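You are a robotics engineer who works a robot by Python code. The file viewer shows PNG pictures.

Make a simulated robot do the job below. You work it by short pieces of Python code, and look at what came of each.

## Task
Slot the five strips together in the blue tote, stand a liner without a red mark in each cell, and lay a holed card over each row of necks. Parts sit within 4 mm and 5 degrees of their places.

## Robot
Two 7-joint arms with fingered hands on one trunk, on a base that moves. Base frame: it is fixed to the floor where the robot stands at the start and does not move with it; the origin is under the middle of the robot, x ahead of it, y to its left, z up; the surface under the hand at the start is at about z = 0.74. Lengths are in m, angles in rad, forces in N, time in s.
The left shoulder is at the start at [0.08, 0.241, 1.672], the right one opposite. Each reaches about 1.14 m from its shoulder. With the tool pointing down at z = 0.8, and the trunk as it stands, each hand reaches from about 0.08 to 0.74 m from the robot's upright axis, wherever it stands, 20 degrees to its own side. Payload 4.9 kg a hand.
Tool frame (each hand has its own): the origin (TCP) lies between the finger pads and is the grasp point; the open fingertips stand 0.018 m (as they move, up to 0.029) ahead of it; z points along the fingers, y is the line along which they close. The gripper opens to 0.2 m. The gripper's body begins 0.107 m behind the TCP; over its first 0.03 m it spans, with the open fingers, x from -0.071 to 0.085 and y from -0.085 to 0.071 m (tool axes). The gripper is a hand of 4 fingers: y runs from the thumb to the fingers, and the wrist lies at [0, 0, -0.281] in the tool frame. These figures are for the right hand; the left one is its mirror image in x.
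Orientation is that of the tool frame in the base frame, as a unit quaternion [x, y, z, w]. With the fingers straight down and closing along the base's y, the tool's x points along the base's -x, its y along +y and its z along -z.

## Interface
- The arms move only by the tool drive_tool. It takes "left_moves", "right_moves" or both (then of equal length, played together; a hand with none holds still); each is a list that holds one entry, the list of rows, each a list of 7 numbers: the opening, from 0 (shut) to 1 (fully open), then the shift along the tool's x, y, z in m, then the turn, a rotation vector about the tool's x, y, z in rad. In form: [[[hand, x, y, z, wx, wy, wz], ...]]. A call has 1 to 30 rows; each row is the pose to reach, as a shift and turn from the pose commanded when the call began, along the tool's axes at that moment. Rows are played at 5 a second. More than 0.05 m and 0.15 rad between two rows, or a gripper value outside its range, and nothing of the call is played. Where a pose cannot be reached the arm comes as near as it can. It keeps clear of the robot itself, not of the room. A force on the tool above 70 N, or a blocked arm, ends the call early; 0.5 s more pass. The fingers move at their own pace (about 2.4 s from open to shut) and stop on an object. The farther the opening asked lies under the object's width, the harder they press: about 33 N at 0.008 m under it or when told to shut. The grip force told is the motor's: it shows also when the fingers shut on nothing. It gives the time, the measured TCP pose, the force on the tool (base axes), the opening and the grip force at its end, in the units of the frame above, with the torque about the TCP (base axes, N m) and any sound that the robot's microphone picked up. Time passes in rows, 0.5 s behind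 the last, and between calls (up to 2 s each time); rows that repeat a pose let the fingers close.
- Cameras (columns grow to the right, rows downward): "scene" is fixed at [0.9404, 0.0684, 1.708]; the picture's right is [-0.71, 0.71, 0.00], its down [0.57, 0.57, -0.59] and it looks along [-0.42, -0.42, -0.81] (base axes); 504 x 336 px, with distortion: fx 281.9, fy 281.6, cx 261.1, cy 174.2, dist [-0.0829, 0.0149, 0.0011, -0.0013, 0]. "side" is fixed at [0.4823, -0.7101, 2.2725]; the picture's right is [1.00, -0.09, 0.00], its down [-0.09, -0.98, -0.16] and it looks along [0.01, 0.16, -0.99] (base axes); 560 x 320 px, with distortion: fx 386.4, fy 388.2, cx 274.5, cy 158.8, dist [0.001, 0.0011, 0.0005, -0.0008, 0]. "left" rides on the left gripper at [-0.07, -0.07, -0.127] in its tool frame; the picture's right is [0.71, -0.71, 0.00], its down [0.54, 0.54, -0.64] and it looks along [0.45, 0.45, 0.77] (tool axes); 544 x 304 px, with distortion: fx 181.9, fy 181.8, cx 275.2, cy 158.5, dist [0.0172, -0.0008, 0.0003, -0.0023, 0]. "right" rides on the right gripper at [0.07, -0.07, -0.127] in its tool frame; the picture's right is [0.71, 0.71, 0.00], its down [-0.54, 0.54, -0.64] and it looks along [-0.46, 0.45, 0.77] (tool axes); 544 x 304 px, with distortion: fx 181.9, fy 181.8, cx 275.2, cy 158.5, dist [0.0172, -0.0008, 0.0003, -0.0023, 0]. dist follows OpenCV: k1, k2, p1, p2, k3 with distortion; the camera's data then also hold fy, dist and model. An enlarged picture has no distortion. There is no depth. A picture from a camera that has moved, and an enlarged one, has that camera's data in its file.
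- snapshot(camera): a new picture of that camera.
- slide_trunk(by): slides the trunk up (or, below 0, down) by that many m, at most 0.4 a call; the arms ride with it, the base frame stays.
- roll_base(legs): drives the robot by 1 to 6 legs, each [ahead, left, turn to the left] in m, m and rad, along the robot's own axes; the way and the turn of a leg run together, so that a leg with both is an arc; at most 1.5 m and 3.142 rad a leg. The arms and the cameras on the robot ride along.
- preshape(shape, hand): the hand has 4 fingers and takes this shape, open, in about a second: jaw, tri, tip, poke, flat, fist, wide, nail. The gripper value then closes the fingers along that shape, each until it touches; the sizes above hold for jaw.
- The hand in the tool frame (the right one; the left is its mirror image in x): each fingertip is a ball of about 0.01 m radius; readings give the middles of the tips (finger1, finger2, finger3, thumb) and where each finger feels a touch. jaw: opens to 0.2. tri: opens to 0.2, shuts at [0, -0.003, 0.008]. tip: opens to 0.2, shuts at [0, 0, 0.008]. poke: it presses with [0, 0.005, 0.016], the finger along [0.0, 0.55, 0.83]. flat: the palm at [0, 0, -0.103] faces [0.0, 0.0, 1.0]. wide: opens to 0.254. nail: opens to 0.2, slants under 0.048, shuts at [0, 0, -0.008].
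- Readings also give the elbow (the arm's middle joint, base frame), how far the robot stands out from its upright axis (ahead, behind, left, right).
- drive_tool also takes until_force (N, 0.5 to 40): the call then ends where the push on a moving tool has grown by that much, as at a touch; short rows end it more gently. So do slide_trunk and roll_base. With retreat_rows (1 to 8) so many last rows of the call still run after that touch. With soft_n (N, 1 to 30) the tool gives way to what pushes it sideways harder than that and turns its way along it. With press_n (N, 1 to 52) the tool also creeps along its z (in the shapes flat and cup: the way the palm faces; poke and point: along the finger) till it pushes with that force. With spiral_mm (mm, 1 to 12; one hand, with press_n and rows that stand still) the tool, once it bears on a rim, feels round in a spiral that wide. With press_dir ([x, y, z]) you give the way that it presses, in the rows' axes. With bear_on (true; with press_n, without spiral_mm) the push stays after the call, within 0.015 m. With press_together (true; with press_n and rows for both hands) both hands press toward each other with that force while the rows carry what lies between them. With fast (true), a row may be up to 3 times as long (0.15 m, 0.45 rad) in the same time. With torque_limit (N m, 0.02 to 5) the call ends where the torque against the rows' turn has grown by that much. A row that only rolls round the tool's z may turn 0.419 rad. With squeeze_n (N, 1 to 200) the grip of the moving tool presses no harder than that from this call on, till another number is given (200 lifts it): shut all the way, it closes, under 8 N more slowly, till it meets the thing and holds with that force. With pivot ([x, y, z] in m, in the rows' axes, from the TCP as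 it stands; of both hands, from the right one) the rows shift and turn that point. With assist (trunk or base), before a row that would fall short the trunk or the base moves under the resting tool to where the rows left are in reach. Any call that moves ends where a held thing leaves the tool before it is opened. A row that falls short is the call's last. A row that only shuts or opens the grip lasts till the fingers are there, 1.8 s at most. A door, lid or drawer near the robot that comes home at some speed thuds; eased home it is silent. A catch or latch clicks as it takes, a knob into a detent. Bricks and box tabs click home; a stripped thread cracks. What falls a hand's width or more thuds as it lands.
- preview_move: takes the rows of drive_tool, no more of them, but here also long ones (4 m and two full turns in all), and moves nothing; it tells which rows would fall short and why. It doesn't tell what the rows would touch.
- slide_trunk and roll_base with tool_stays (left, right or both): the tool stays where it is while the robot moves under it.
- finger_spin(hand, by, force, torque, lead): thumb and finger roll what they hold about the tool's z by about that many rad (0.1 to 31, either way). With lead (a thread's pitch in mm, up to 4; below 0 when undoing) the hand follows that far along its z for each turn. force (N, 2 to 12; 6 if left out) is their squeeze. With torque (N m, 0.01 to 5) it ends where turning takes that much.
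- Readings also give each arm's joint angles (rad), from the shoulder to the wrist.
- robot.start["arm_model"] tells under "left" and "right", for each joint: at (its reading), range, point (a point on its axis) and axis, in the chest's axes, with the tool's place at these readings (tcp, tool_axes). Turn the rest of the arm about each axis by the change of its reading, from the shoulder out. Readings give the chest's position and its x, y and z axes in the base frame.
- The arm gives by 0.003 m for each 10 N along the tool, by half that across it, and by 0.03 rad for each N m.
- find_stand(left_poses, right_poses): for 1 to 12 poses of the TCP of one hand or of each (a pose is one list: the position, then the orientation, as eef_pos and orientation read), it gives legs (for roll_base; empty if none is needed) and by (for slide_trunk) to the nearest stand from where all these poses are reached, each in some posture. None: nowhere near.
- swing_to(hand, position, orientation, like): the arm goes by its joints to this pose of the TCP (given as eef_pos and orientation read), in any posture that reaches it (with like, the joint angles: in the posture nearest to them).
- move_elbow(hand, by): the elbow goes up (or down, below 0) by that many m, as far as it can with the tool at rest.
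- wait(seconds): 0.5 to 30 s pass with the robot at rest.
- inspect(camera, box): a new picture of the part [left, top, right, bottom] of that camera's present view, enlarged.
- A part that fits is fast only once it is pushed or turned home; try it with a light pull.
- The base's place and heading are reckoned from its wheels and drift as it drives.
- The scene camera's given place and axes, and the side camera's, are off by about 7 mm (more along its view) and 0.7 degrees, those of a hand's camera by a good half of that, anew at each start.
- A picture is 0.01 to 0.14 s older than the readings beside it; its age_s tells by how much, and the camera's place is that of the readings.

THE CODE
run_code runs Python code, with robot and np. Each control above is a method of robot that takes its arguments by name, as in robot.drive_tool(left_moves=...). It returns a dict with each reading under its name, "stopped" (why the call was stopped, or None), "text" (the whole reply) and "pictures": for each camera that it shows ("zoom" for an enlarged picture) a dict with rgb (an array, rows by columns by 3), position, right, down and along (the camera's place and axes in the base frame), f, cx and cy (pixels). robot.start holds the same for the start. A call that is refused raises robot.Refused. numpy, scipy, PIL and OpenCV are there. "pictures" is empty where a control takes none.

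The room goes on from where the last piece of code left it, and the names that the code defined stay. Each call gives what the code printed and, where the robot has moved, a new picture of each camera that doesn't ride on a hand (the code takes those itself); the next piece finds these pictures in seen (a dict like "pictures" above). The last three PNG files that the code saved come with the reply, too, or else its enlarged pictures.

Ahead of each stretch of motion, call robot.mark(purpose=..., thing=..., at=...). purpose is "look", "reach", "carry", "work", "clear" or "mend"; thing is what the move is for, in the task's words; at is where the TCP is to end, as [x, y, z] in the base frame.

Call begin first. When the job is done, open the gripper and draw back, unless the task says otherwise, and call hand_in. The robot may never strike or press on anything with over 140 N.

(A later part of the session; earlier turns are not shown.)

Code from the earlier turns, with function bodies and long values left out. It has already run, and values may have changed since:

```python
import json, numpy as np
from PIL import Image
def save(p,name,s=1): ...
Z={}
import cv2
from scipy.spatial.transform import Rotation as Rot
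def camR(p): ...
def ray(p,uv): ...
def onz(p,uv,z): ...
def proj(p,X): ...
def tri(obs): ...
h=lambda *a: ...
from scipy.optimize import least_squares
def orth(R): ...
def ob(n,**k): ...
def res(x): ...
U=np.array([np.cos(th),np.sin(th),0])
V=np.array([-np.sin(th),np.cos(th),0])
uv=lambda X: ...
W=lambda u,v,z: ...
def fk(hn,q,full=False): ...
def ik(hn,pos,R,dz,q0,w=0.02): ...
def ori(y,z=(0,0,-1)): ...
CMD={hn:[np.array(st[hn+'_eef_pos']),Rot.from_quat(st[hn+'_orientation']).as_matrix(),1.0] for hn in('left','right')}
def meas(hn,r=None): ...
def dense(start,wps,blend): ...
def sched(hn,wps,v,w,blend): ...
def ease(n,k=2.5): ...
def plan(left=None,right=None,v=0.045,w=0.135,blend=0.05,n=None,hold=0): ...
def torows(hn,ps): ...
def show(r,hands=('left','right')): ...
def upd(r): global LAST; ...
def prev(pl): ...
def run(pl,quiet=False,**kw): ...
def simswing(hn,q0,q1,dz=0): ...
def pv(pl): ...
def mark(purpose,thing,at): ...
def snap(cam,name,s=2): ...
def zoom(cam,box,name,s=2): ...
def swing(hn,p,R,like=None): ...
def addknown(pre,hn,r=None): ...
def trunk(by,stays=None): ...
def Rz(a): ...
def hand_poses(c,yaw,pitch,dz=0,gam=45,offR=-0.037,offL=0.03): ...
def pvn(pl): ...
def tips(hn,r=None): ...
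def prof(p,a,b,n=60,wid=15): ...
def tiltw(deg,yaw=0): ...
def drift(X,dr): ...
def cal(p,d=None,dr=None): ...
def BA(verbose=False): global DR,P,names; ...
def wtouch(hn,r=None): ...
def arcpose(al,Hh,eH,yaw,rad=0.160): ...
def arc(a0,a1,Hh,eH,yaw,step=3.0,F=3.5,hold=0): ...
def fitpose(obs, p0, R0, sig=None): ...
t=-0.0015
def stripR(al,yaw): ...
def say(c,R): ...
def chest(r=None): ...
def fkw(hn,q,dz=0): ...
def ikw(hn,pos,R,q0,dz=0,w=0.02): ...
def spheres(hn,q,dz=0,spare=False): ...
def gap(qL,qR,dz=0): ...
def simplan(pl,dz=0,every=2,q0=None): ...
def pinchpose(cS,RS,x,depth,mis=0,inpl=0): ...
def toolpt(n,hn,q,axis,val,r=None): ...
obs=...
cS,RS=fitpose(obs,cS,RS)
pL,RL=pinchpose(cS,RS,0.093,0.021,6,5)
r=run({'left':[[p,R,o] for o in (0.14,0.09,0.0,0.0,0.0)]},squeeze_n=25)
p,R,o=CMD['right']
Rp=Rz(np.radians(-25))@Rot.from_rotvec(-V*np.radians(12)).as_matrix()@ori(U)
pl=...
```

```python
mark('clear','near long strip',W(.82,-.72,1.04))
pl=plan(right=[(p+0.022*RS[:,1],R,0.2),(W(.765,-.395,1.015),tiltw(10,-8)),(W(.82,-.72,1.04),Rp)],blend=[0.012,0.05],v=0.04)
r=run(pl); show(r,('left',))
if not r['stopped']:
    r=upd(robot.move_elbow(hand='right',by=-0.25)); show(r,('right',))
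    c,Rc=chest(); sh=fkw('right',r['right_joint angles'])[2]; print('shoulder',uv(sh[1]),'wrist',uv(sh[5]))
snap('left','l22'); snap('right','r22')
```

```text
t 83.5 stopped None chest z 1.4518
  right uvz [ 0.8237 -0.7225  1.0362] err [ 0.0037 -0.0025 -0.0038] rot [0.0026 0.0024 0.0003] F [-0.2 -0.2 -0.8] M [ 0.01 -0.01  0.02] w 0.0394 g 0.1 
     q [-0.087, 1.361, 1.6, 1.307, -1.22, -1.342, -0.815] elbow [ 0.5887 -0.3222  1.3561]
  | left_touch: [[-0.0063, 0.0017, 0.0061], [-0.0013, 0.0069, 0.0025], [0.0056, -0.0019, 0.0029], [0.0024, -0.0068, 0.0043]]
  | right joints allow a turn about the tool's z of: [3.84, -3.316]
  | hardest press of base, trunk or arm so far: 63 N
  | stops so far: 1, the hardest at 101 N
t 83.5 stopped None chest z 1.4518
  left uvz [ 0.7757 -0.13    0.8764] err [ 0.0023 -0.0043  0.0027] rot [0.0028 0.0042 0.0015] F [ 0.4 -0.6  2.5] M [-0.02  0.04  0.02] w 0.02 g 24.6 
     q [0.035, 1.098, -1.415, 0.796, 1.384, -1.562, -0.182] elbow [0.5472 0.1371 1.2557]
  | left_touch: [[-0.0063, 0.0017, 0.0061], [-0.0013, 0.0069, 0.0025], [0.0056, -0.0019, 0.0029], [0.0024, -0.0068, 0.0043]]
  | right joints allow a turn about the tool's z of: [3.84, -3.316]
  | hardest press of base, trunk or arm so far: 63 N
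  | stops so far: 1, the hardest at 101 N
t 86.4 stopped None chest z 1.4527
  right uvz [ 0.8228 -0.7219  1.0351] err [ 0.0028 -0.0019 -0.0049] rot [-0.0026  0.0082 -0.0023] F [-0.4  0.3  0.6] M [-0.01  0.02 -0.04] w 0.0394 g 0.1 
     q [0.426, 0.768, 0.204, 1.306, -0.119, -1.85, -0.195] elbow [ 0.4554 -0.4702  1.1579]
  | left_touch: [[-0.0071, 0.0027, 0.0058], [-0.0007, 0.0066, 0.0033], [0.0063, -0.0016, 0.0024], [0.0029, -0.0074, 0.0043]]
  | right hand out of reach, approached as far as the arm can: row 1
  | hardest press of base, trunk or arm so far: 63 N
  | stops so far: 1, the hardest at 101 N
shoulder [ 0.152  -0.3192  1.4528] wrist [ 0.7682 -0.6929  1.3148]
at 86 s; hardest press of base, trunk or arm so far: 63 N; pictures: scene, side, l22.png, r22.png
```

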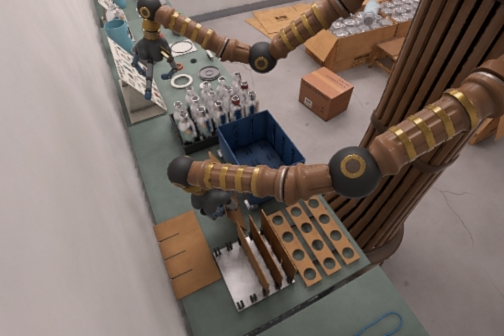

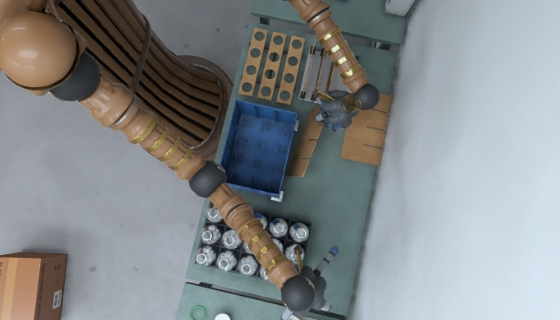

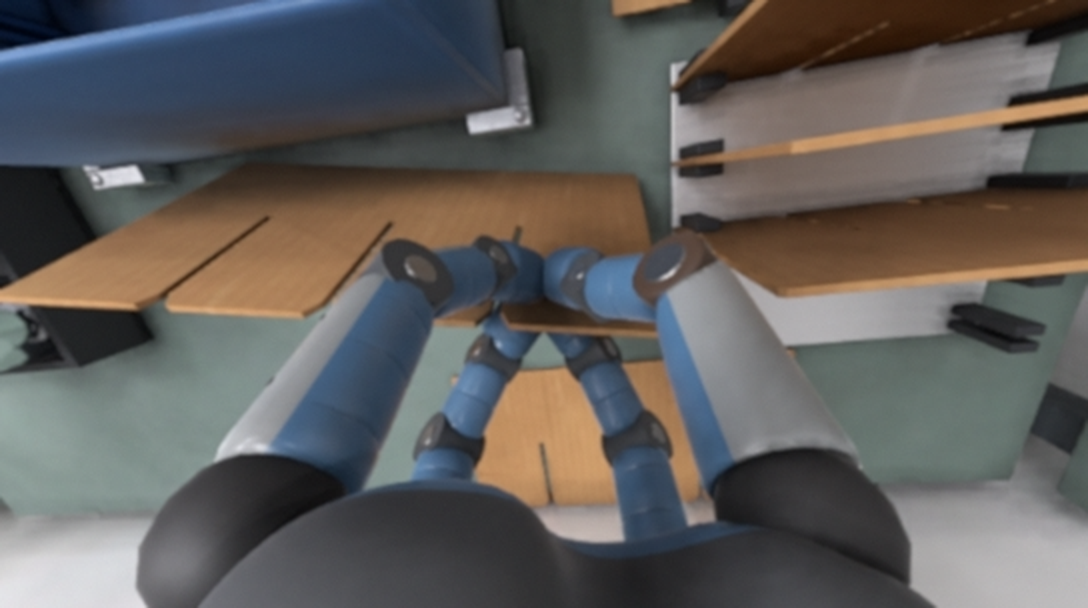

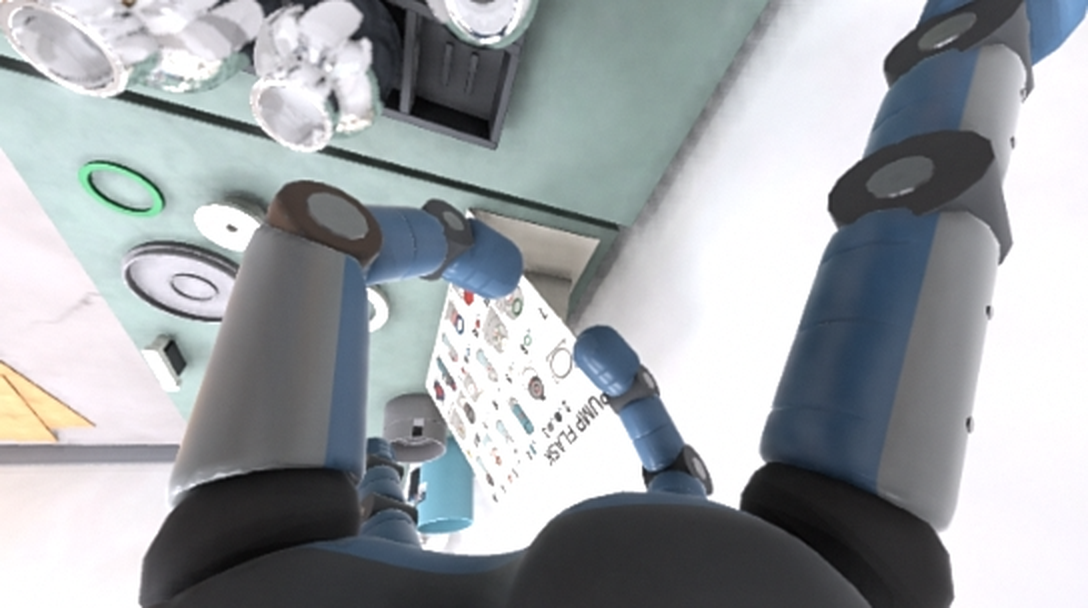

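```python
from scipy.ndimage import map_coordinates, gaussian_filter
from PIL import ImageDraw
def outline(kind):
    if kind=='card':
        L,Hh_=.145,.0285; pts_=[(-L,-Hh_),(L,-Hh_),(L,Hh_),(-L,Hh_)]; E=[(pts_[i],pts_[(i+1)%4]) for i in range(4)]
        for c in (-.1125,-.0375,.0375,.1125):
            a=np.linspace(0,-2*np.pi,17); q=[(c+.0215*np.cos(x),.0215*np.sin(x)) for x in a]; E+=list(zip(q[:-1],q[1:]))
        return E
    L,sl=(.1470,(-.075,0,.075)) if kind=='long' else (.1095,(-.0375,.0375)); H=.08; w=.002; m=.0074; d=.0054
    pts_=[(-L,-H),(L,-H),(L,H)]
    for s in sl[::-1]: pts_+=[(s+m,H),(s+w,H-d),(s+w,0),(s-w,0),(s-w,H-d),(s-m,H)]
    pts_+=[(-L,H)]
    if kind=='short': pts_=[(-x,-y) for x,y in pts_]
    return [(pts_[i],pts_[(i+1)%len(pts_)]) for i in range(len(pts_))]
def esamples(kind,step=0.004):
    M=[];N=[]
    for a,b in outline(kind):
        a=np.array(a);b=np.array(b);l=np.linalg.norm(b-a); d=(b-a)/l
        for s in (np.arange(0.003,l-0.002,step) if l>0.012 else [l/2]): M.append(np.r_[a+d*s,0]); N.append([d[1],-d[0],0])
    return np.array(M),np.array(N)
def cardness(rgb):
    f=gaussian_filter(rgb.astype(float),(0.5,0.5,0)); return (f[...,0]-f[...,2])/(f.sum(2)+15), f
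def fitedges(pics,kind,c,R,ks=(10,5,3,2),tt=0.0015,verbose=True,prior=None):
    M,N=esamples(kind); IM={n:cardness(Z[n]['rgb']) for n in pics}; CP={n:cal(Z[n]) for n in pics}
    for k in ks:
        D=[]
        for n in pics:
            q=CP[n]; cn,f=IM[n]; X=c+M@R.T; Nw=N@R.T; Tw=np.cross(R[:,2],Nw)
            a=proj(q,X); tn=proj(q,X+1e-4*Tw)-a; tn/=np.linalg.norm(tn,axis=1)[:,None]; nn=np.c_[tn[:,1],-tn[:,0]]
            nn*=np.sign(((proj(q,X+1e-4*Nw)-a)*nn).sum(1))[:,None]
            sg=np.sign(((proj(q,X+tt*R[:,2])-a)*nn).sum(1)); M2=M+np.c_[0*sg,0*sg,tt*sg]; a=proj(q,c+M2@R.T)
            ok=((X-q['position'])@q['along']>0.03)&(a[:,0]>k+3)&(a[:,1]>k+3)&(a[:,0]<cn.shape[1]-k-4)&(a[:,1]<cn.shape[0]-k-4)
            s=np.arange(-k-2,k+2.01,0.25)
            for i in np.where(ok)[0]:
                xy=a[i]+s[:,None]*nn[i]; v=map_coordinates(cn,[xy[:,1],xy[:,0]],order=1)
                g=v[:-12]-v[12:]; g=np.where((v[:-12]>0.14)&(v[12:]<0.09),g,0); j=np.argmax(g)
                if g[j]<0.10: continue
                col=np.stack([map_coordinates(f[...,ch],[xy[j:j+13,1],xy[j:j+13,0]],order=1) for ch in range(3)],1)
                w_=col[:,0]-col[:,2]; fr=np.clip((w_-w_[-1])/(w_[0]-w_[-1]+1e-6),0,1); s0=s[j]+(fr.sum()-0.5)*0.25
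                D.append((n,M2[i],a[i]+s0*nn[i],nn[i]))
        G={n:[np.array([d[j] for d in D if d[0]==n]) for j in(1,2,3)] for n in pics if any(d[0]==n for d in D)}
        def fr_(x):
            R2=Rot.from_rotvec(x[3:]).as_matrix()@R
            return np.concatenate([((proj(CP[n],c+x[:3]+m@R2.T)-y)*nn).sum(1) for n,(m,y,nn) in G.items()]+[x*20]+([prior(c+x[:3],R2)] if prior else []))
        s_=least_squares(fr_,np.zeros(6),loss='cauchy',f_scale=max(0.5,k/5),x_scale=0.01)
        c=c+s_.x[:3];R=Rot.from_rotvec(s_.x[3:]).as_matrix()@R
    if verbose: print('edge pts',{n:len(g[0]) for n,g in G.items()},'median px',np.median(np.abs(s_.fun)).round(2))
    return c,R
def overlay(n,segs,name,s=2):
    p=cal(Z[n]); im=Image.fromarray(p['rgb']); im=im.resize((im.width*s,im.height*s),Image.LANCZOS); d=ImageDraw.Draw(im)
    for a,b,col in segs:
        X=np.array(a)+(np.array(b)-np.array(a))*np.linspace(0,1,8)[:,None]
        if ((X-p['position'])@p['along']).min()<0.02: continue
        d.line([tuple(x) for x in (proj(p,X)+.5)*s-.5],fill=col,width=1)
    im.save(name+'.png')
def ssegs(kind,c,R,col=(255,0,0),zs=(-.0015,)): return [(c+R@np.r_[a,z],c+R@np.r_[b,z],col) for a,b in outline(kind) for z in zs]
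zoom('left',[0,60,340,175],'l22a',0); zoom('side',[280,90,360,190],'s22',0); zoom('scene',[190,140,270,250],'c22',0)
pv_=cS+RS@np.array([.093,.06,0]); Rr=Rot.from_rotvec(-RS[:,0]*np.radians(4)).as_matrix()
c1,R1=fitedges(['l22a','s22','c22'],'long',pv_+Rr@(cS-pv_),Rr@RS); say(c1,R1)
overlay('l22a',ssegs('long',c1,R1),'o1'); overlay('s22',ssegs('long',c1,R1),'o2')
p,R=meas('left'); print('in hand',R.T@(c1-p),Rot.from_matrix((R@Rz(np.radians(-45))).T@R1).as_rotvec(degrees=True))
```

```text
edge pts {'l22a': 171, 's22': 133, 'c22': 116} median px 0.51
centre [ 0.7373 -0.2199  0.8135] yaw -8.99 in-plane -0.43 raised 67.83
in hand [-0.0642  0.0606  0.0755] [-86.6736   3.4725   4.0338]
at 86 s; hardest press of base, trunk or arm so far: 63 N; pictures: o1.png, o2.png
```

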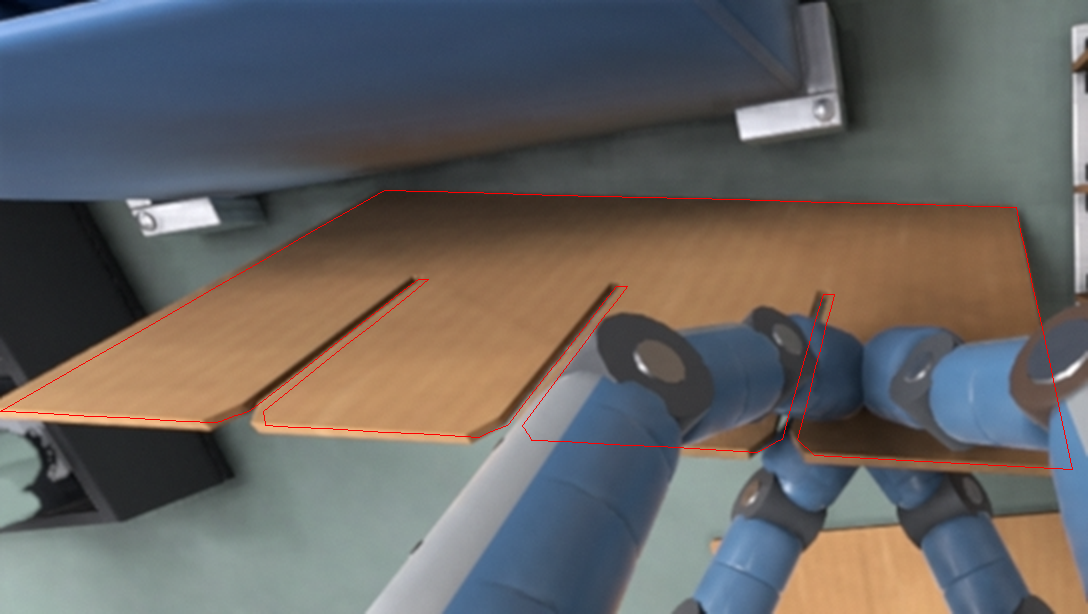

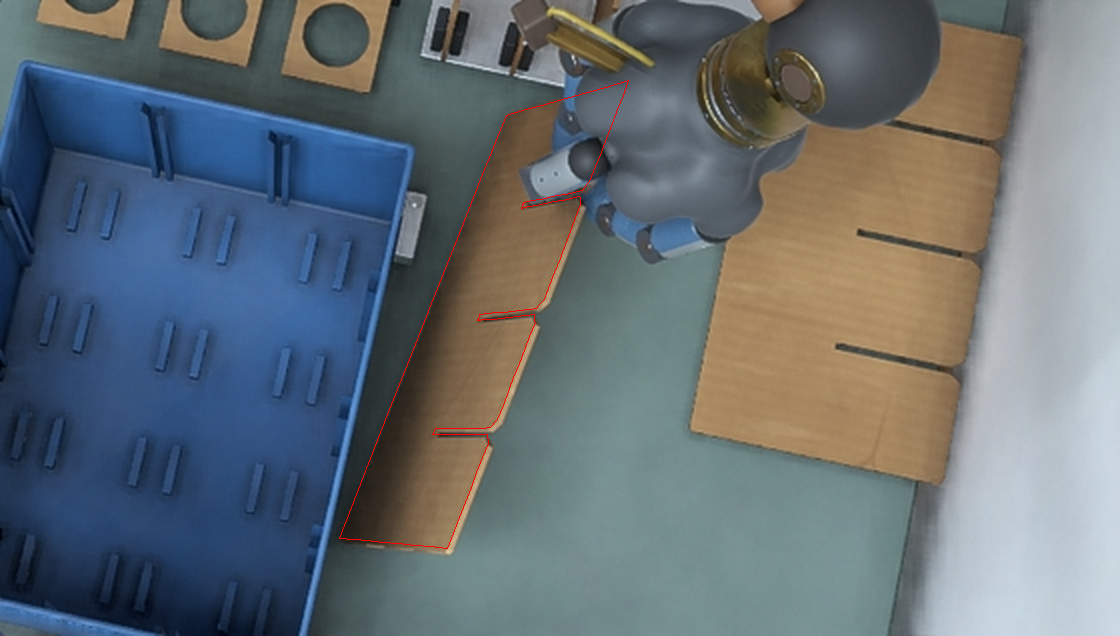

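```python
def edge_at(n,A,B,nrm,k=6,mode='card',ns=25):
    # offsets (m) of the image edge from the 3D line A-B, along nrm
    q=cal(Z[n]); cn,f=cardness(Z[n]['rgb']); X=A+(B-A)*np.linspace(0,1,ns)[:,None]; out=[]
    for x in X:
        s=np.arange(-k,k+.01,0.05)*1e-3; xy=proj(q,x+s[:,None]*nrm)
        if xy.min()<1 or xy[:,0].max()>cn.shape[1]-2 or xy[:,1].max()>cn.shape[0]-2: continue
        col=np.stack([map_coordinates(f[...,ch],[xy[:,1],xy[:,0]],order=1) for ch in range(3)],1)
        w_=col[:,0]-col[:,2] if mode=='card' else col.sum(1)
        g=np.abs(np.gradient(gaussian_filter(w_,4))); out.append(s[np.argmax(g)])
    return (np.median(out),np.std(out),len(out)) if out else None
zt=.7425
for n in ('s_long','c_long','s10','c4','r1b'):
    a=edge_at(n,W(.90,.051,zt),W(1.02,.051,zt),V); b=edge_at(n,W(.90,-.245,zt),W(1.02,-.245,zt),V)
    c=edge_at(n,W(.8828,-.03,zt),W(.8828,-.06,zt),U); d=edge_at(n,W(1.0436,-.035,zt),W(1.0436,-.08,zt),U)
    print(n,'len',a and b and round(.296+a[0]-b[0],4),a,b,'wid',c and d and round(.1608+d[0]-c[0],4))
zoom('side',[215,95,305,205],'s22t'); im=Image.fromarray(Z['r1a']['rgb'])
Image.fromarray(Z['r1a']['rgb']).crop((380,0,544,190)).resize((164*5,190*5),Image.BICUBIC).save('a.png')
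```

```text
s_long len 0.2973 (np.float64(0.0005499999999999767), np.float64(0.00030676375274794014), 25) (np.float64(-0.0007500000000000187), np.float64(0.00026991850621993203), 25) wid 0.1625
c_long len 0.2973 (np.float64(0.00039999999999997725), np.float64(0.00023139576487049112), 25) (np.float64(-0.0009000000000000182), np.float64(0.0002559218630754308), 25) wid 0.1618
s10 len 0.2974 (np.float64(0.0006499999999999763), np.float64(0.0003036708744677358), 25) (np.float64(-0.0008000000000000185), np.float64(0.0003177797979733754), 25) wid 0.1625
c4 len 0.2974 (np.float64(9.999999999997833e-05), np.float64(0.00023366642891095764), 25) (np.float64(-0.001250000000000017), np.float64(0.00037744403558673305), 25) wid 0.1618
r1b len 0.2973 (np.float64(0.00029999999999997764), np.float64(0.00032218007387173906), 25) (np.float64(-0.0010000000000000178), np.float64(0.000282177249260105), 25) wid 0.1629
at 86 s; hardest press of base, trunk or arm so far: 63 N; pictures: s22t.png, a.png
```

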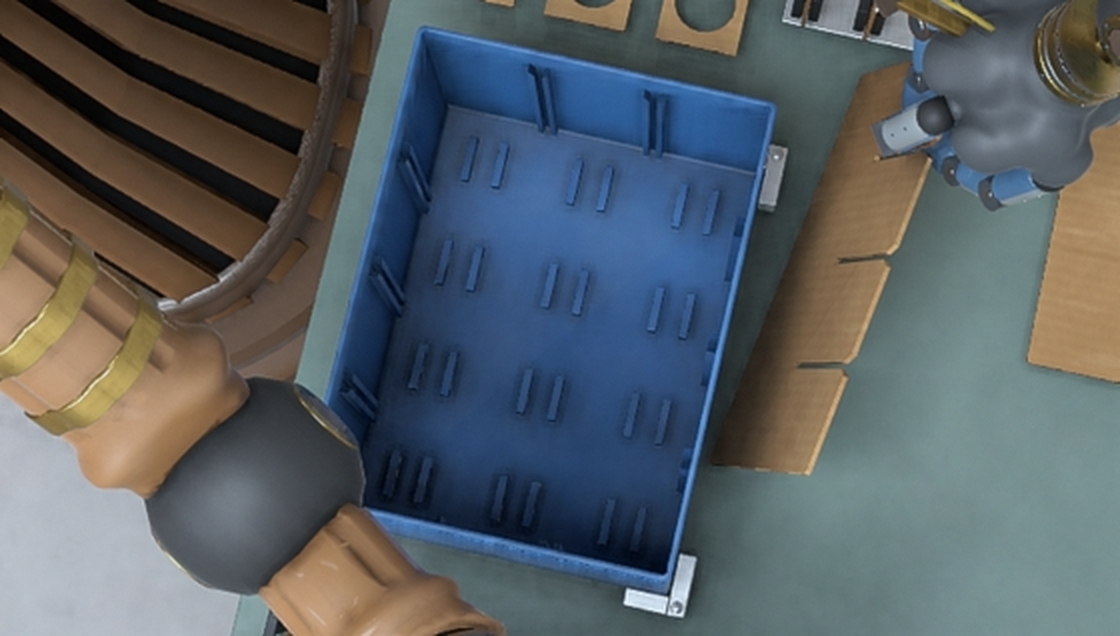

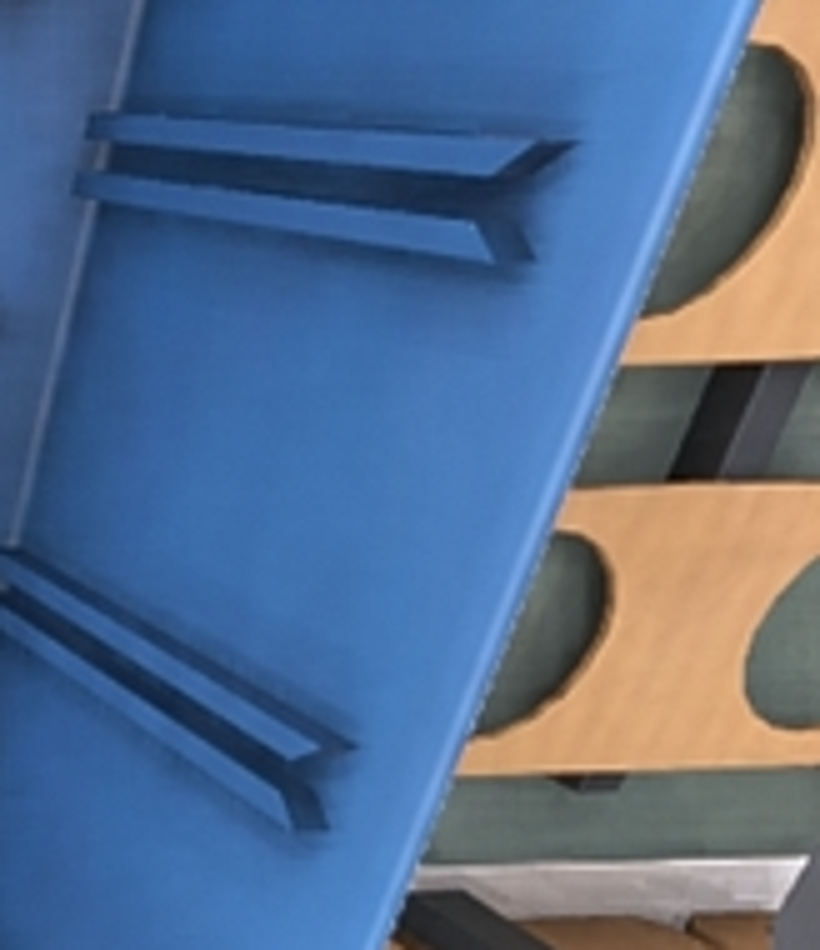

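```python
def rect(n,org,ex,ey,sx,sy,ppm=8):
    q=cal(Z[n]); xs=np.arange(sx[0],sx[1],1e-3/ppm); ys=np.arange(sy[1],sy[0],-1e-3/ppm)
    X=org+xs[None,:,None]*ex+ys[:,None,None]*ey; xy=proj(q,X.reshape(-1,3)).reshape(len(ys),len(xs),2).astype(np.float32)
    return cv2.remap(Z[n]['rgb'],xy[...,0],xy[...,1],cv2.INTER_CUBIC)
def ticks(im,ppm=8,every=5):
    im=im.copy(); H_,W_=im.shape[:2]
    for x in range(0,W_,ppm*every): im[:14,x]=(255,255,0); im[-14:,x]=(255,255,0)
    im[:,W_//2:W_//2+1][::4]=(255,0,0); return im
for z in (0.912,0.914,0.916):
  rows=[]
  for n in ('s_tote','c_tote','r1a','l13a','l18a'):
    if z!=0.914: continue
    rows.append(np.concatenate([ticks(rect(n,W(*o,z),ex,ey,(-.012,.012),(-.008,.008),10),10,2) for o,ex,ey in (((.65,-.1543),V,U),((.65,-.4543),V,U),((.6738,-.25),U,V),((.4488,-.25),U,V))],1))
  if rows: Image.fromarray(np.concatenate(rows,0)).save('a.png')
for n,pp in (('r1a',[(259,377),(735,365)]),('s_tote',[(447,104)]),('c_tote',[(556,215)])):
    print(n,[uv(onz(cal(Z[n]),h(*a),.743)) for a in pp])
```

```text
r1a [array([ 0.6724, -0.453 ,  0.743 ]), array([ 0.6743, -0.1538,  0.743 ])]
s_tote [array([ 0.4498, -0.1556,  0.743 ])]
c_tote [array([ 0.4543, -0.4494,  0.743 ])]
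at 86 s; hardest press of base, trunk or arm so far: 63 N; pictures: a.png
```

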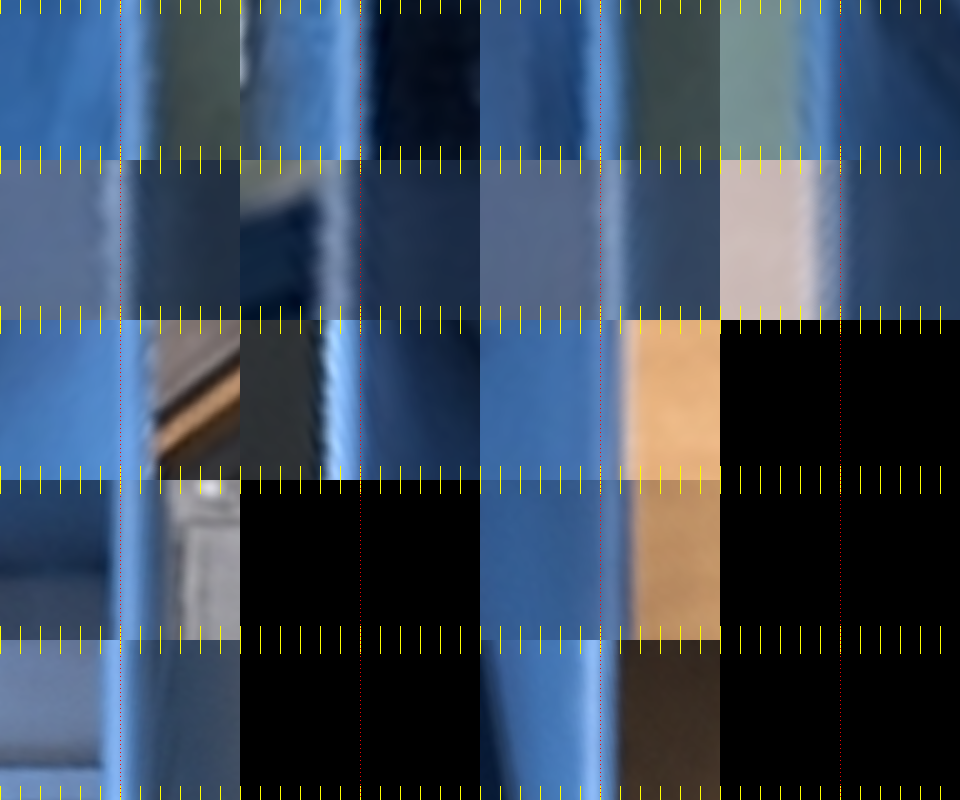

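```python
_ol=outline
def outline(kind):
    E=_ol(kind)
    if kind=='card': return E
    L0,L1=(.1470,.1480) if kind=='long' else (.1095,.1105)
    g=lambda a:(np.sign(a[0])*L1 if abs(abs(a[0])-L0)<1e-6 else a[0],a[1]); return [(g(a),g(b)) for a,b in E]
c1,R1=fitedges(['l22a','s22','c22'],'long',c1-0.002*R1[:,0],R1,ks=(5,3,2)); say(c1,R1)
def inhand(hn,c,R): p,Rh=meas(hn); return Rh.T@(c-p),Rh.T@R
def tcp_for(G,c,R): Rh=R@G[1].T; return c-Rh@G[0],Rh
def obj_now(hn,G): p,Rh=meas(hn); return p+Rh@G[0],Rh@G[1]
G=inhand('left',c1,R1)
TC=np.array([.5613,-.3043]); RV=stripR(90,0)
CMD['left'][0],CMD['left'][1]=meas('left')
w1=tcp_for(G,c1+[0,0,0.03]+0.008*U,R1); w2=tcp_for(G,W(.735,-.235,1.025),stripR(86,-5)); w3=tcp_for(G,W(TC[0]+.0375,TC[1],1.012),RV)
pl=plan(left=[w1+(0,),w2+(0,),(w3[0]+[0,0,.022]+0.03*U,w3[1],0),w3+(0,)],v=0.03,w=0.08,blend=[.015,.05,.02]); print(len(pl['left']),pvn(pl)); q=simplan(pl)
for p_,R_,o in pl['left']:
    c=p_+R_@G[0]; Rr=R_@G[1]; print(uv(c+Rr@[-.148,-.08,0]),uv(c+Rr@[.148,-.08,0]))
```

```text
edge pts {'l22a': 178, 's22': 134, 'c22': 115} median px 0.43
centre [ 0.7371 -0.2207  0.8135] yaw -8.95 in-plane -0.4 raised 67.85
15 every row is in reach
0  l q=[ 0.01  1.11 -1.41  0.75  1.39 -1.57 -0.2 ] e=0.000 el=[0.55 0.13 1.26] gap 0.351
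2  l q=[ 0.1   1.14 -1.41  0.97  1.37 -1.61 -0.06] e=0.000 el=[0.56 0.17 1.27] gap 0.352
4  l q=[ 0.21  1.17 -1.41  1.25  1.33 -1.63  0.11] e=0.000 el=[0.56 0.21 1.28] gap 0.326
6  l q=[ 0.27  1.2  -1.39  1.45  1.29 -1.66  0.26] e=0.000 el=[0.57 0.24 1.3 ] gap 0.302
8  l q=[ 0.29  1.22 -1.38  1.64  1.25 -1.69  0.43] e=0.000 el=[0.57 0.25 1.3 ] gap 0.261
10  l q=[ 0.27  1.2  -1.4   1.77  1.21 -1.72  0.62] e=0.000 el=[0.57 0.23 1.3 ] gap 0.206
12  l q=[ 0.23  1.18 -1.42  1.88  1.17 -1.74  0.78] e=0.000 el=[0.56 0.22 1.28] gap 0.156
14  l q=[ 0.24  1.15 -1.45  1.92  1.14 -1.74  0.82] e=0.000 el=[0.56 0.22 1.27] gap 0.146
[ 0.6868 -0.3627  0.7503] [ 0.7329 -0.0704  0.7482]
[ 0.691  -0.3631  0.7717] [ 0.7369 -0.0707  0.7697]
[ 0.6958 -0.3661  0.7975] [ 0.7386 -0.0732  0.7962]
[ 0.6994 -0.3692  0.8235] [ 0.7391 -0.0759  0.8228]
[ 0.7031 -0.3723  0.8501] [ 0.7397 -0.0785  0.8498]
[ 0.7069 -0.3752  0.877 ] [ 0.7404 -0.0811  0.877 ]
[ 0.7106 -0.3782  0.9044] [ 0.741  -0.0837  0.9045]
[ 0.7096 -0.3851  0.9293] [ 0.7363 -0.0903  0.9293]
[ 0.6972 -0.3975  0.9445] [ 0.7178 -0.1022  0.9447]
[ 0.6792 -0.4122  0.9487] [ 0.694  -0.1166  0.9489]
[ 0.6605 -0.4271  0.9506] [ 0.6699 -0.1313  0.9508]
[ 0.6419 -0.4419  0.9525] [ 0.6458 -0.146   0.9527]
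[ 0.6203 -0.4518  0.9471] [ 0.6203 -0.1558  0.9471]
[ 0.6047 -0.4523  0.9363] [ 0.6047 -0.1563  0.9363]
[ 0.5988 -0.4523  0.932 ] [ 0.5988 -0.1563  0.932 ]
at 86 s; hardest press of base, trunk or arm so far: 63 N; pictures: scene, side
```

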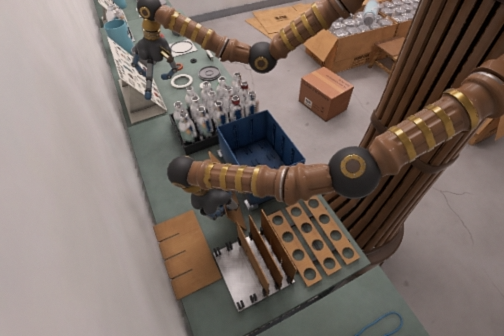

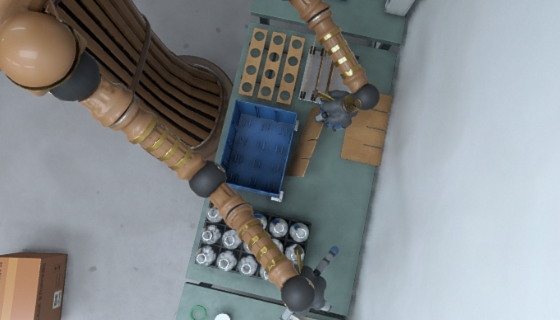

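```python
mark('carry','first long strip',w3[0]-[0,0,0.19])
w2=tcp_for(G,W(.72,-.245,1.025),stripR(87,-4))
r=run(plan(left=[w1+(0,),w2+(0,)],v=0.032,w=0.08,blend=.015)); tips('left')
zoom('left',[0,20,400,200],'l23a',0); zoom('side',[270,80,350,190],'s23',0); zoom('scene',[170,110,270,250],'c23',0)
c1,R1=fitedges(['l23a','s23','c23'],'long',*obj_now('left',G)); say(c1,R1); say(*obj_now('left',G))
overlay('l23a',ssegs('long',c1,R1),'o1'); overlay('s23',ssegs('long',c1,R1),'o2')
```

```text
t 89.5 stopped None chest z 1.4521
  left uvz [ 0.7261 -0.1459  1.0918] err [-0.0021  0.0043 -0.0011] rot [-0.0019  0.0006 -0.0028] F [ 0.1  0.  -0.7] M [-0.01  0.05  0.05] w 0.0197 g 25.5 
     q [0.323, 1.222, -1.391, 1.66, 1.255, -1.684, 0.422] elbow [0.5637 0.26   1.308 ]
  | left_touch: [[-0.0064, 0.0036, 0.003], [-0.0016, 0.0071, 0.0036], [0.006, -0.0012, 0.0042], [0.0036, -0.0072, 0.0038]]
  | left joints allow a turn about the tool's z of: [3.316, -2.793]
  | hardest press of base, trunk or arm so far: 63 N
  | stops so far: 1, the hardest at 101 N
   tips [[-0.0102, 0.0002, 0.0028], [0.0011, 0.012, 0.0045], [0.0114, 0.0006, 0.0043], [-0.0006, -0.0123, 0.0041]] touch [[-0.0064, 0.0036, 0.003], [-0.0016, 0.0071, 0.0036], [0.006, -0.0012, 0.0042], [0.0036, -0.0072, 0.0038]]
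edge pts {'l23a': 197, 's23': 73, 'c23': 98} median px 0.53
centre [ 0.7213 -0.2417  1.0238] yaw -2.45 in-plane 0.51 raised 88.36
centre [ 0.7176 -0.2408  1.0241] yaw -4.16 in-plane -0.11 raised 86.97
at 90 s; hardest press of base, trunk or arm so far: 63 N; pictures: scene, side, o1.png, o2.png
```

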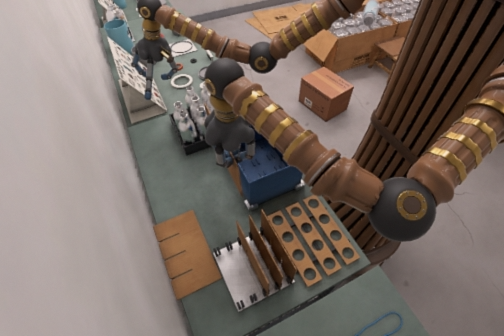

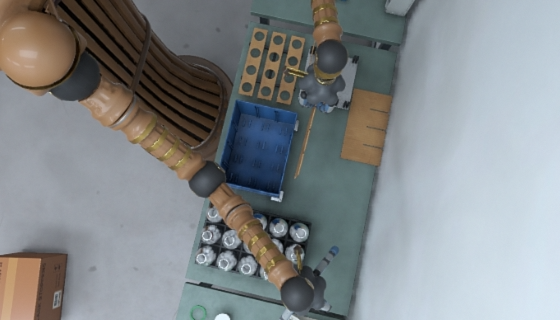

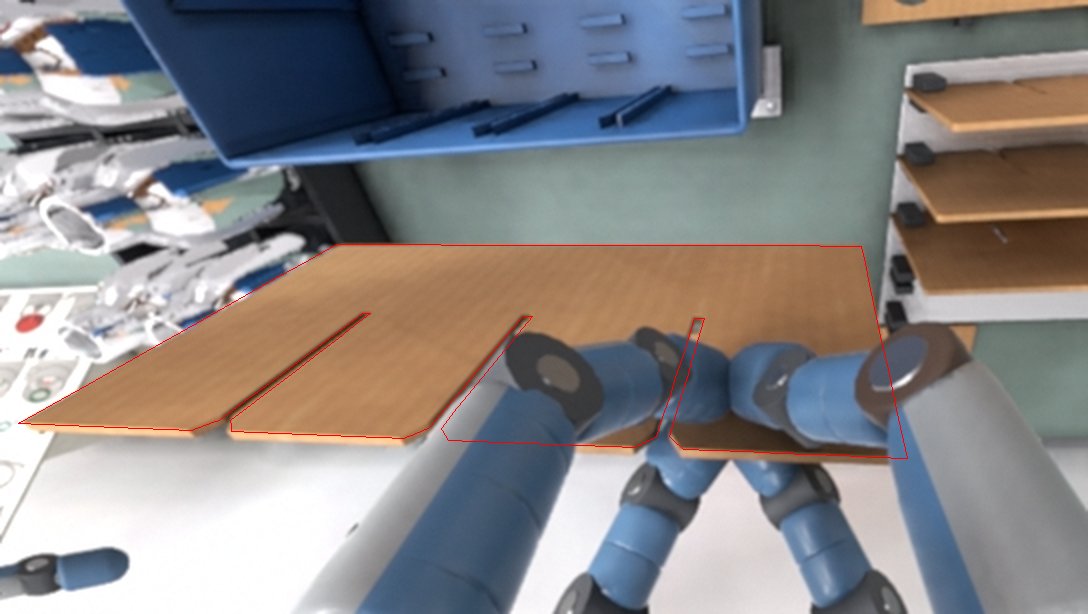

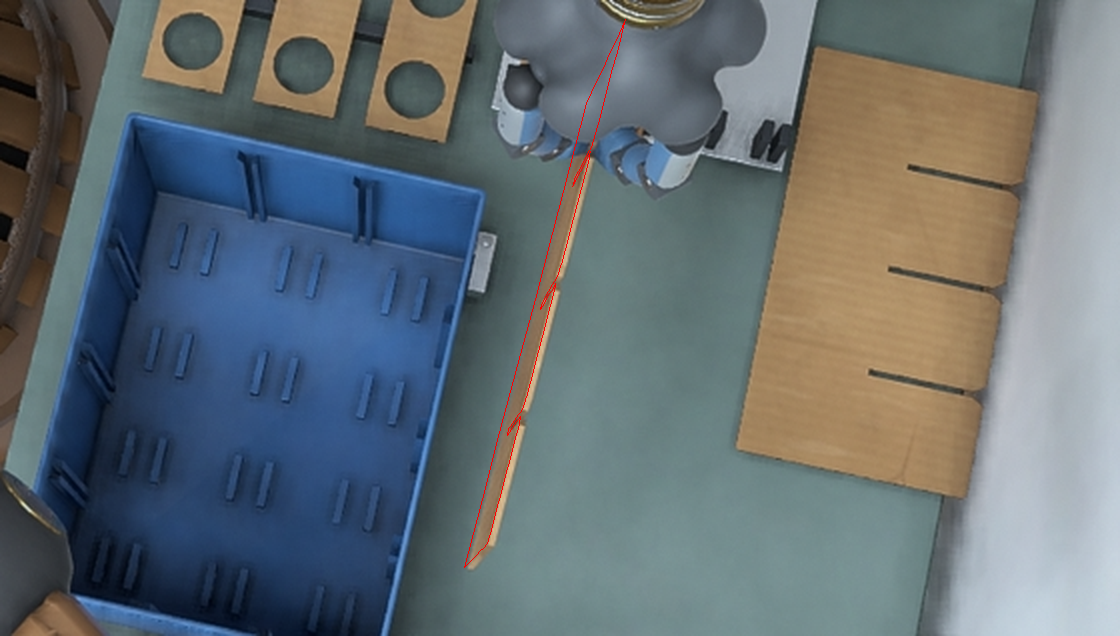

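```python
G=inhand('left',c1,R1)
def rebase(hn): CMD[hn][0],CMD[hn][1]=meas(hn)
rebase('left')
w3=tcp_for(G,W(TC[0]+.0375,TC[1],1.006),RV)
r=run(plan(left=[(w3[0]+[0,0,.018]+0.025*U,w3[1],0),w3+(0,)],v=0.03,w=0.08,blend=.02,hold=1)); tips('left')
zoom('left',[40,20,400,200],'l24a',0); zoom('side',[225,80,320,205],'s24',0); zoom('scene',[190,90,310,220],'c24',0)
c1,R1=fitedges(['l24a','s24','c24'],'long',*obj_now('left',G)); say(c1,R1); say(*obj_now('left',G))
def tsegs(col=(255,255,0)):
    S_=[]; u0,v0=TC
    for z in (.914,.743):
        cs=[W(u0+a*.1125,v0+b*.150,z) for a,b in((1,1),(1,-1),(-1,-1),(-1,1))]; S_+=[(cs[i],cs[(i+1)%4],col) for i in range(4)]
    for a in(-.0375,.0375):
        for b in(-.1465,.1465): S_.append((W(u0+a,v0+b,.745),W(u0+a,v0+b,.885),(0,255,0)))
    for b in(-.075,0,.075):
        for a in(-.109,.109): S_.append((W(u0+a,v0+b,.745),W(u0+a,v0+b,.885),(0,255,0)))
    return S_
overlay('l24a',ssegs('long',c1,R1)+tsegs(),'o1'); overlay('s24',ssegs('long',c1,R1)+tsegs(),'o2'); overlay('c24',ssegs('long',c1,R1)+tsegs(),'o3')
```

```text
t 91.4 stopped None chest z 1.4516
  left uvz [ 0.5981 -0.2101  1.0704] err [ 0.0006 -0.0023 -0.0028] rot [ 0.0011  0.0003 -0.0002] F [-0.1 -0.3  0.2] M [ 0.04 -0.03  0.04] w 0.0197 g 25.1 
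     q [0.253, 1.141, -1.459, 1.92, 1.157, -1.716, 0.777] elbow [0.5553 0.2242 1.2707]
  | left_touch: [[-0.0055, 0.0033, 0.0035], [-0.0014, 0.0069, 0.0029], [0.0065, -0.0009, 0.003], [0.0032, -0.0076, 0.0043]]
  | left joints allow a turn about the tool's z of: [3.84, -2.443]
  | hardest press of base, trunk or arm so far: 63 N
  | stops so far: 1, the hardest at 101 N
   tips [[-0.0102, 0.0002, 0.0028], [0.0011, 0.012, 0.0045], [0.0114, 0.0006, 0.0043], [-0.0006, -0.0123, 0.0041]] touch [[-0.0055, 0.0033, 0.0035], [-0.0014, 0.0069, 0.0029], [0.0065, -0.0009, 0.003], [0.0032, -0.0076, 0.0043]]
edge pts {'l24a': 191, 's24': 131, 'c24': 186} median px 0.51
centre [ 0.5993 -0.3059  1.004 ] yaw 0.55 in-plane 1.07 raised 90.2
centre [ 0.5993 -0.3065  1.0031] yaw -0.01 in-plane 0.06 raised 89.98
at 91 s; hardest press of base, trunk or arm so far: 63 N; pictures: scene, side, o1.png, o2.png, o3.png
```

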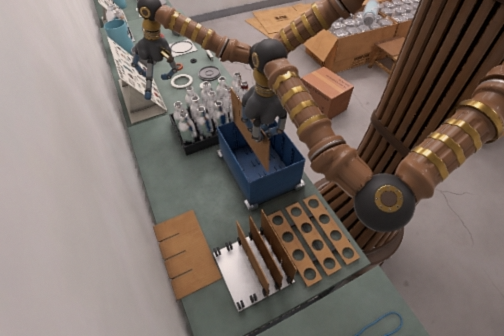

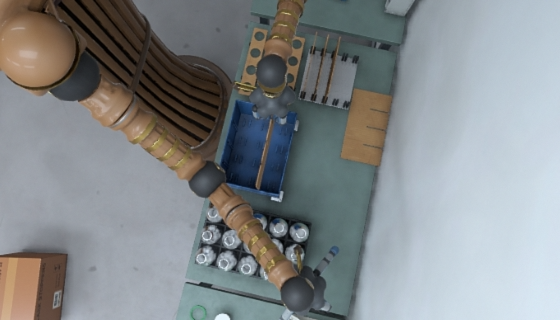

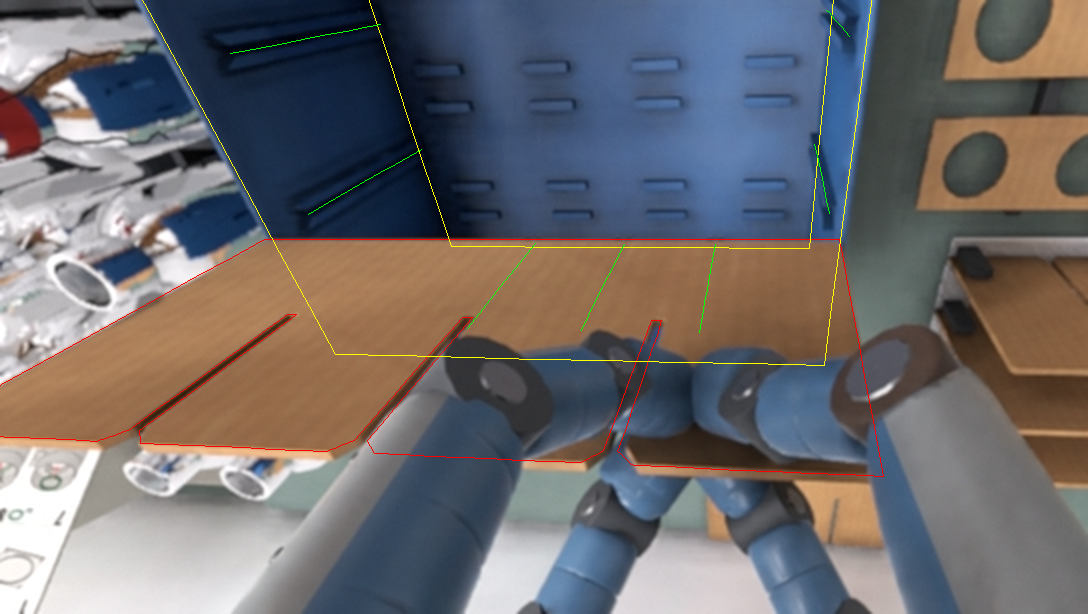

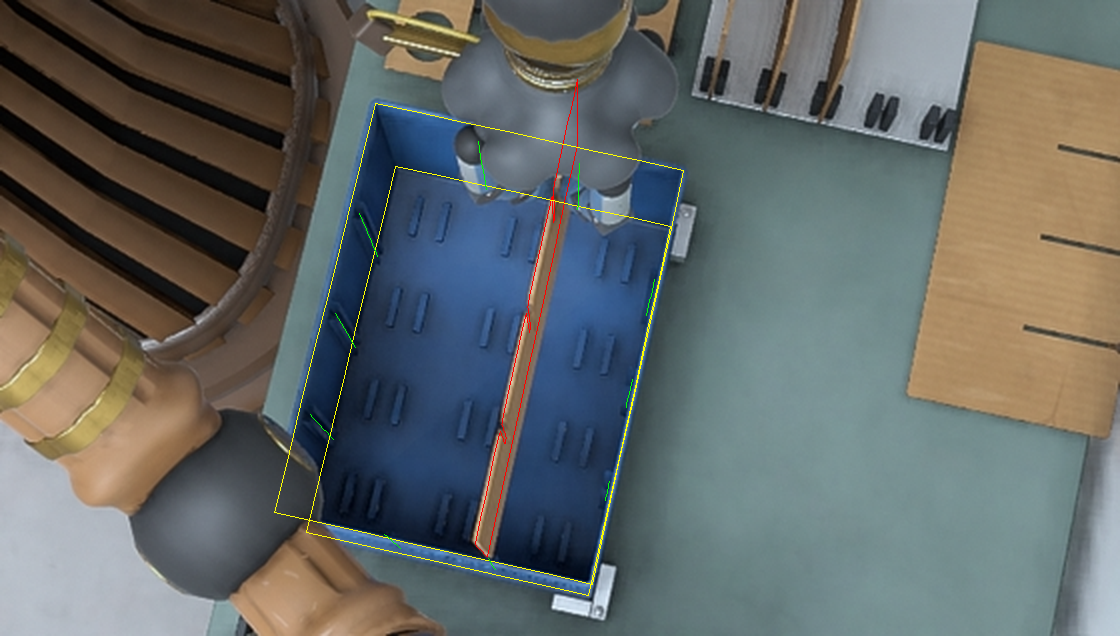

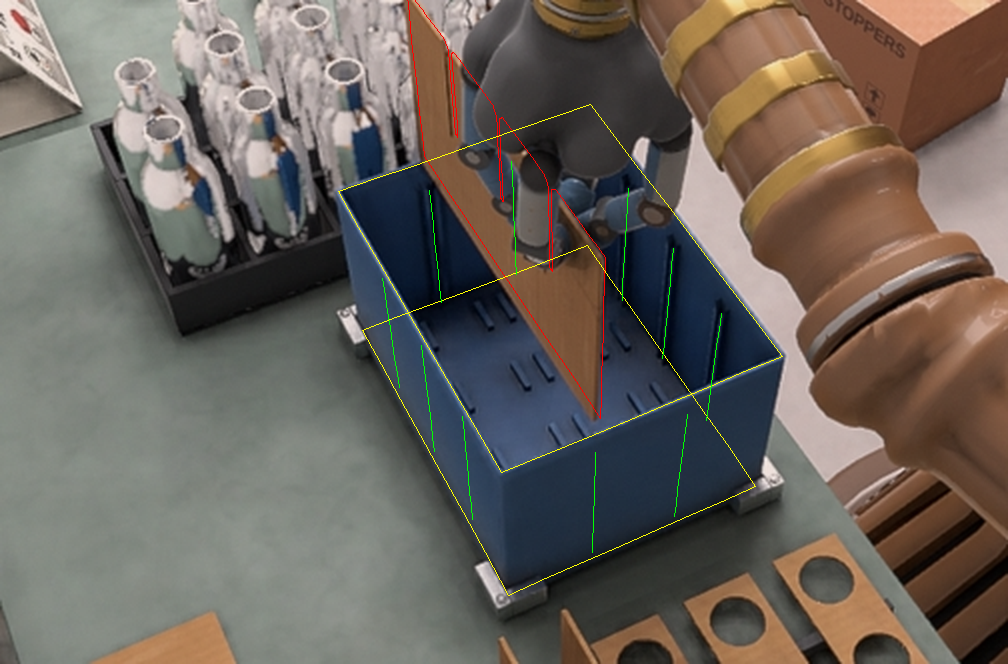

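```python
G=inhand('left',c1,R1); rebase('left')
def Rin(deg,Rb): return Rot.from_rotvec(Rb[:,2]*np.radians(deg)).as_matrix()@Rb
Rt=Rin(-0.25,RV); say(c1,Rt)
cg=W(TC[0]+.0375,TC[1]-0.0002,0)
ps=[list(tcp_for(G,cg+[0,0,z],Rt))+[0] for z in (1.003,1.001,0.996,0.991,0.986,0.981,0.976,0.971,0.966,0.961,0.956,0.951)]
r=run({'left':ps},until_force=3.5)
zoom('left',[40,20,400,200],'l25a',0); zoom('side',[225,80,320,205],'s25',0); zoom('scene',[190,90,310,220],'c25',0)
c1,R1=fitedges(['l25a','s25','c25'],'long',*obj_now('left',G),ks=(6,3,2)); say(c1,R1); say(*obj_now('left',G))
overlay('l25a',[],'o1'); overlay('c25',[],'o3')
```

```text
centre [ 0.5993 -0.3059  1.004 ] yaw -0.0 in-plane -0.25 raised 90.0
t 94.2 stopped None chest z 1.452
  left uvz [ 0.599  -0.2052  1.0157] err [0.0002 0.002  0.0005] rot [-0.003  -0.0029  0.0014] F [-1.  -1.2 -0.3] M [-0.02  0.11  0.05] w 0.0189 g 24.8 
     q [0.302, 1.075, -1.534, 1.894, 1.079, -1.63, 0.717] elbow [0.5348 0.2386 1.2403]
  | left_touch: [[-0.0058, 0.0038, 0.006], [-0.0007, 0.0067, 0.003], [0.0056, -0.0011, 0.0031], [0.0028, -0.0073, 0.0043]]
  | left joints allow a turn about the tool's z of: [3.84, -2.618]
  | hardest press of base, trunk or arm so far: 63 N
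  | stops so far: 1, the hardest at 101 N
edge pts {'l25a': 185, 's25': 204, 'c25': 168} median px 0.78
centre [ 0.5994 -0.304   0.952 ] yaw 0.02 in-plane -1.23 raised 88.8
centre [ 0.5993 -0.3027  0.9518] yaw 0.08 in-plane -0.42 raised 90.17
at 94 s; hardest press of base, trunk or arm so far: 63 N; pictures: scene, side, o1.png, o3.png
```

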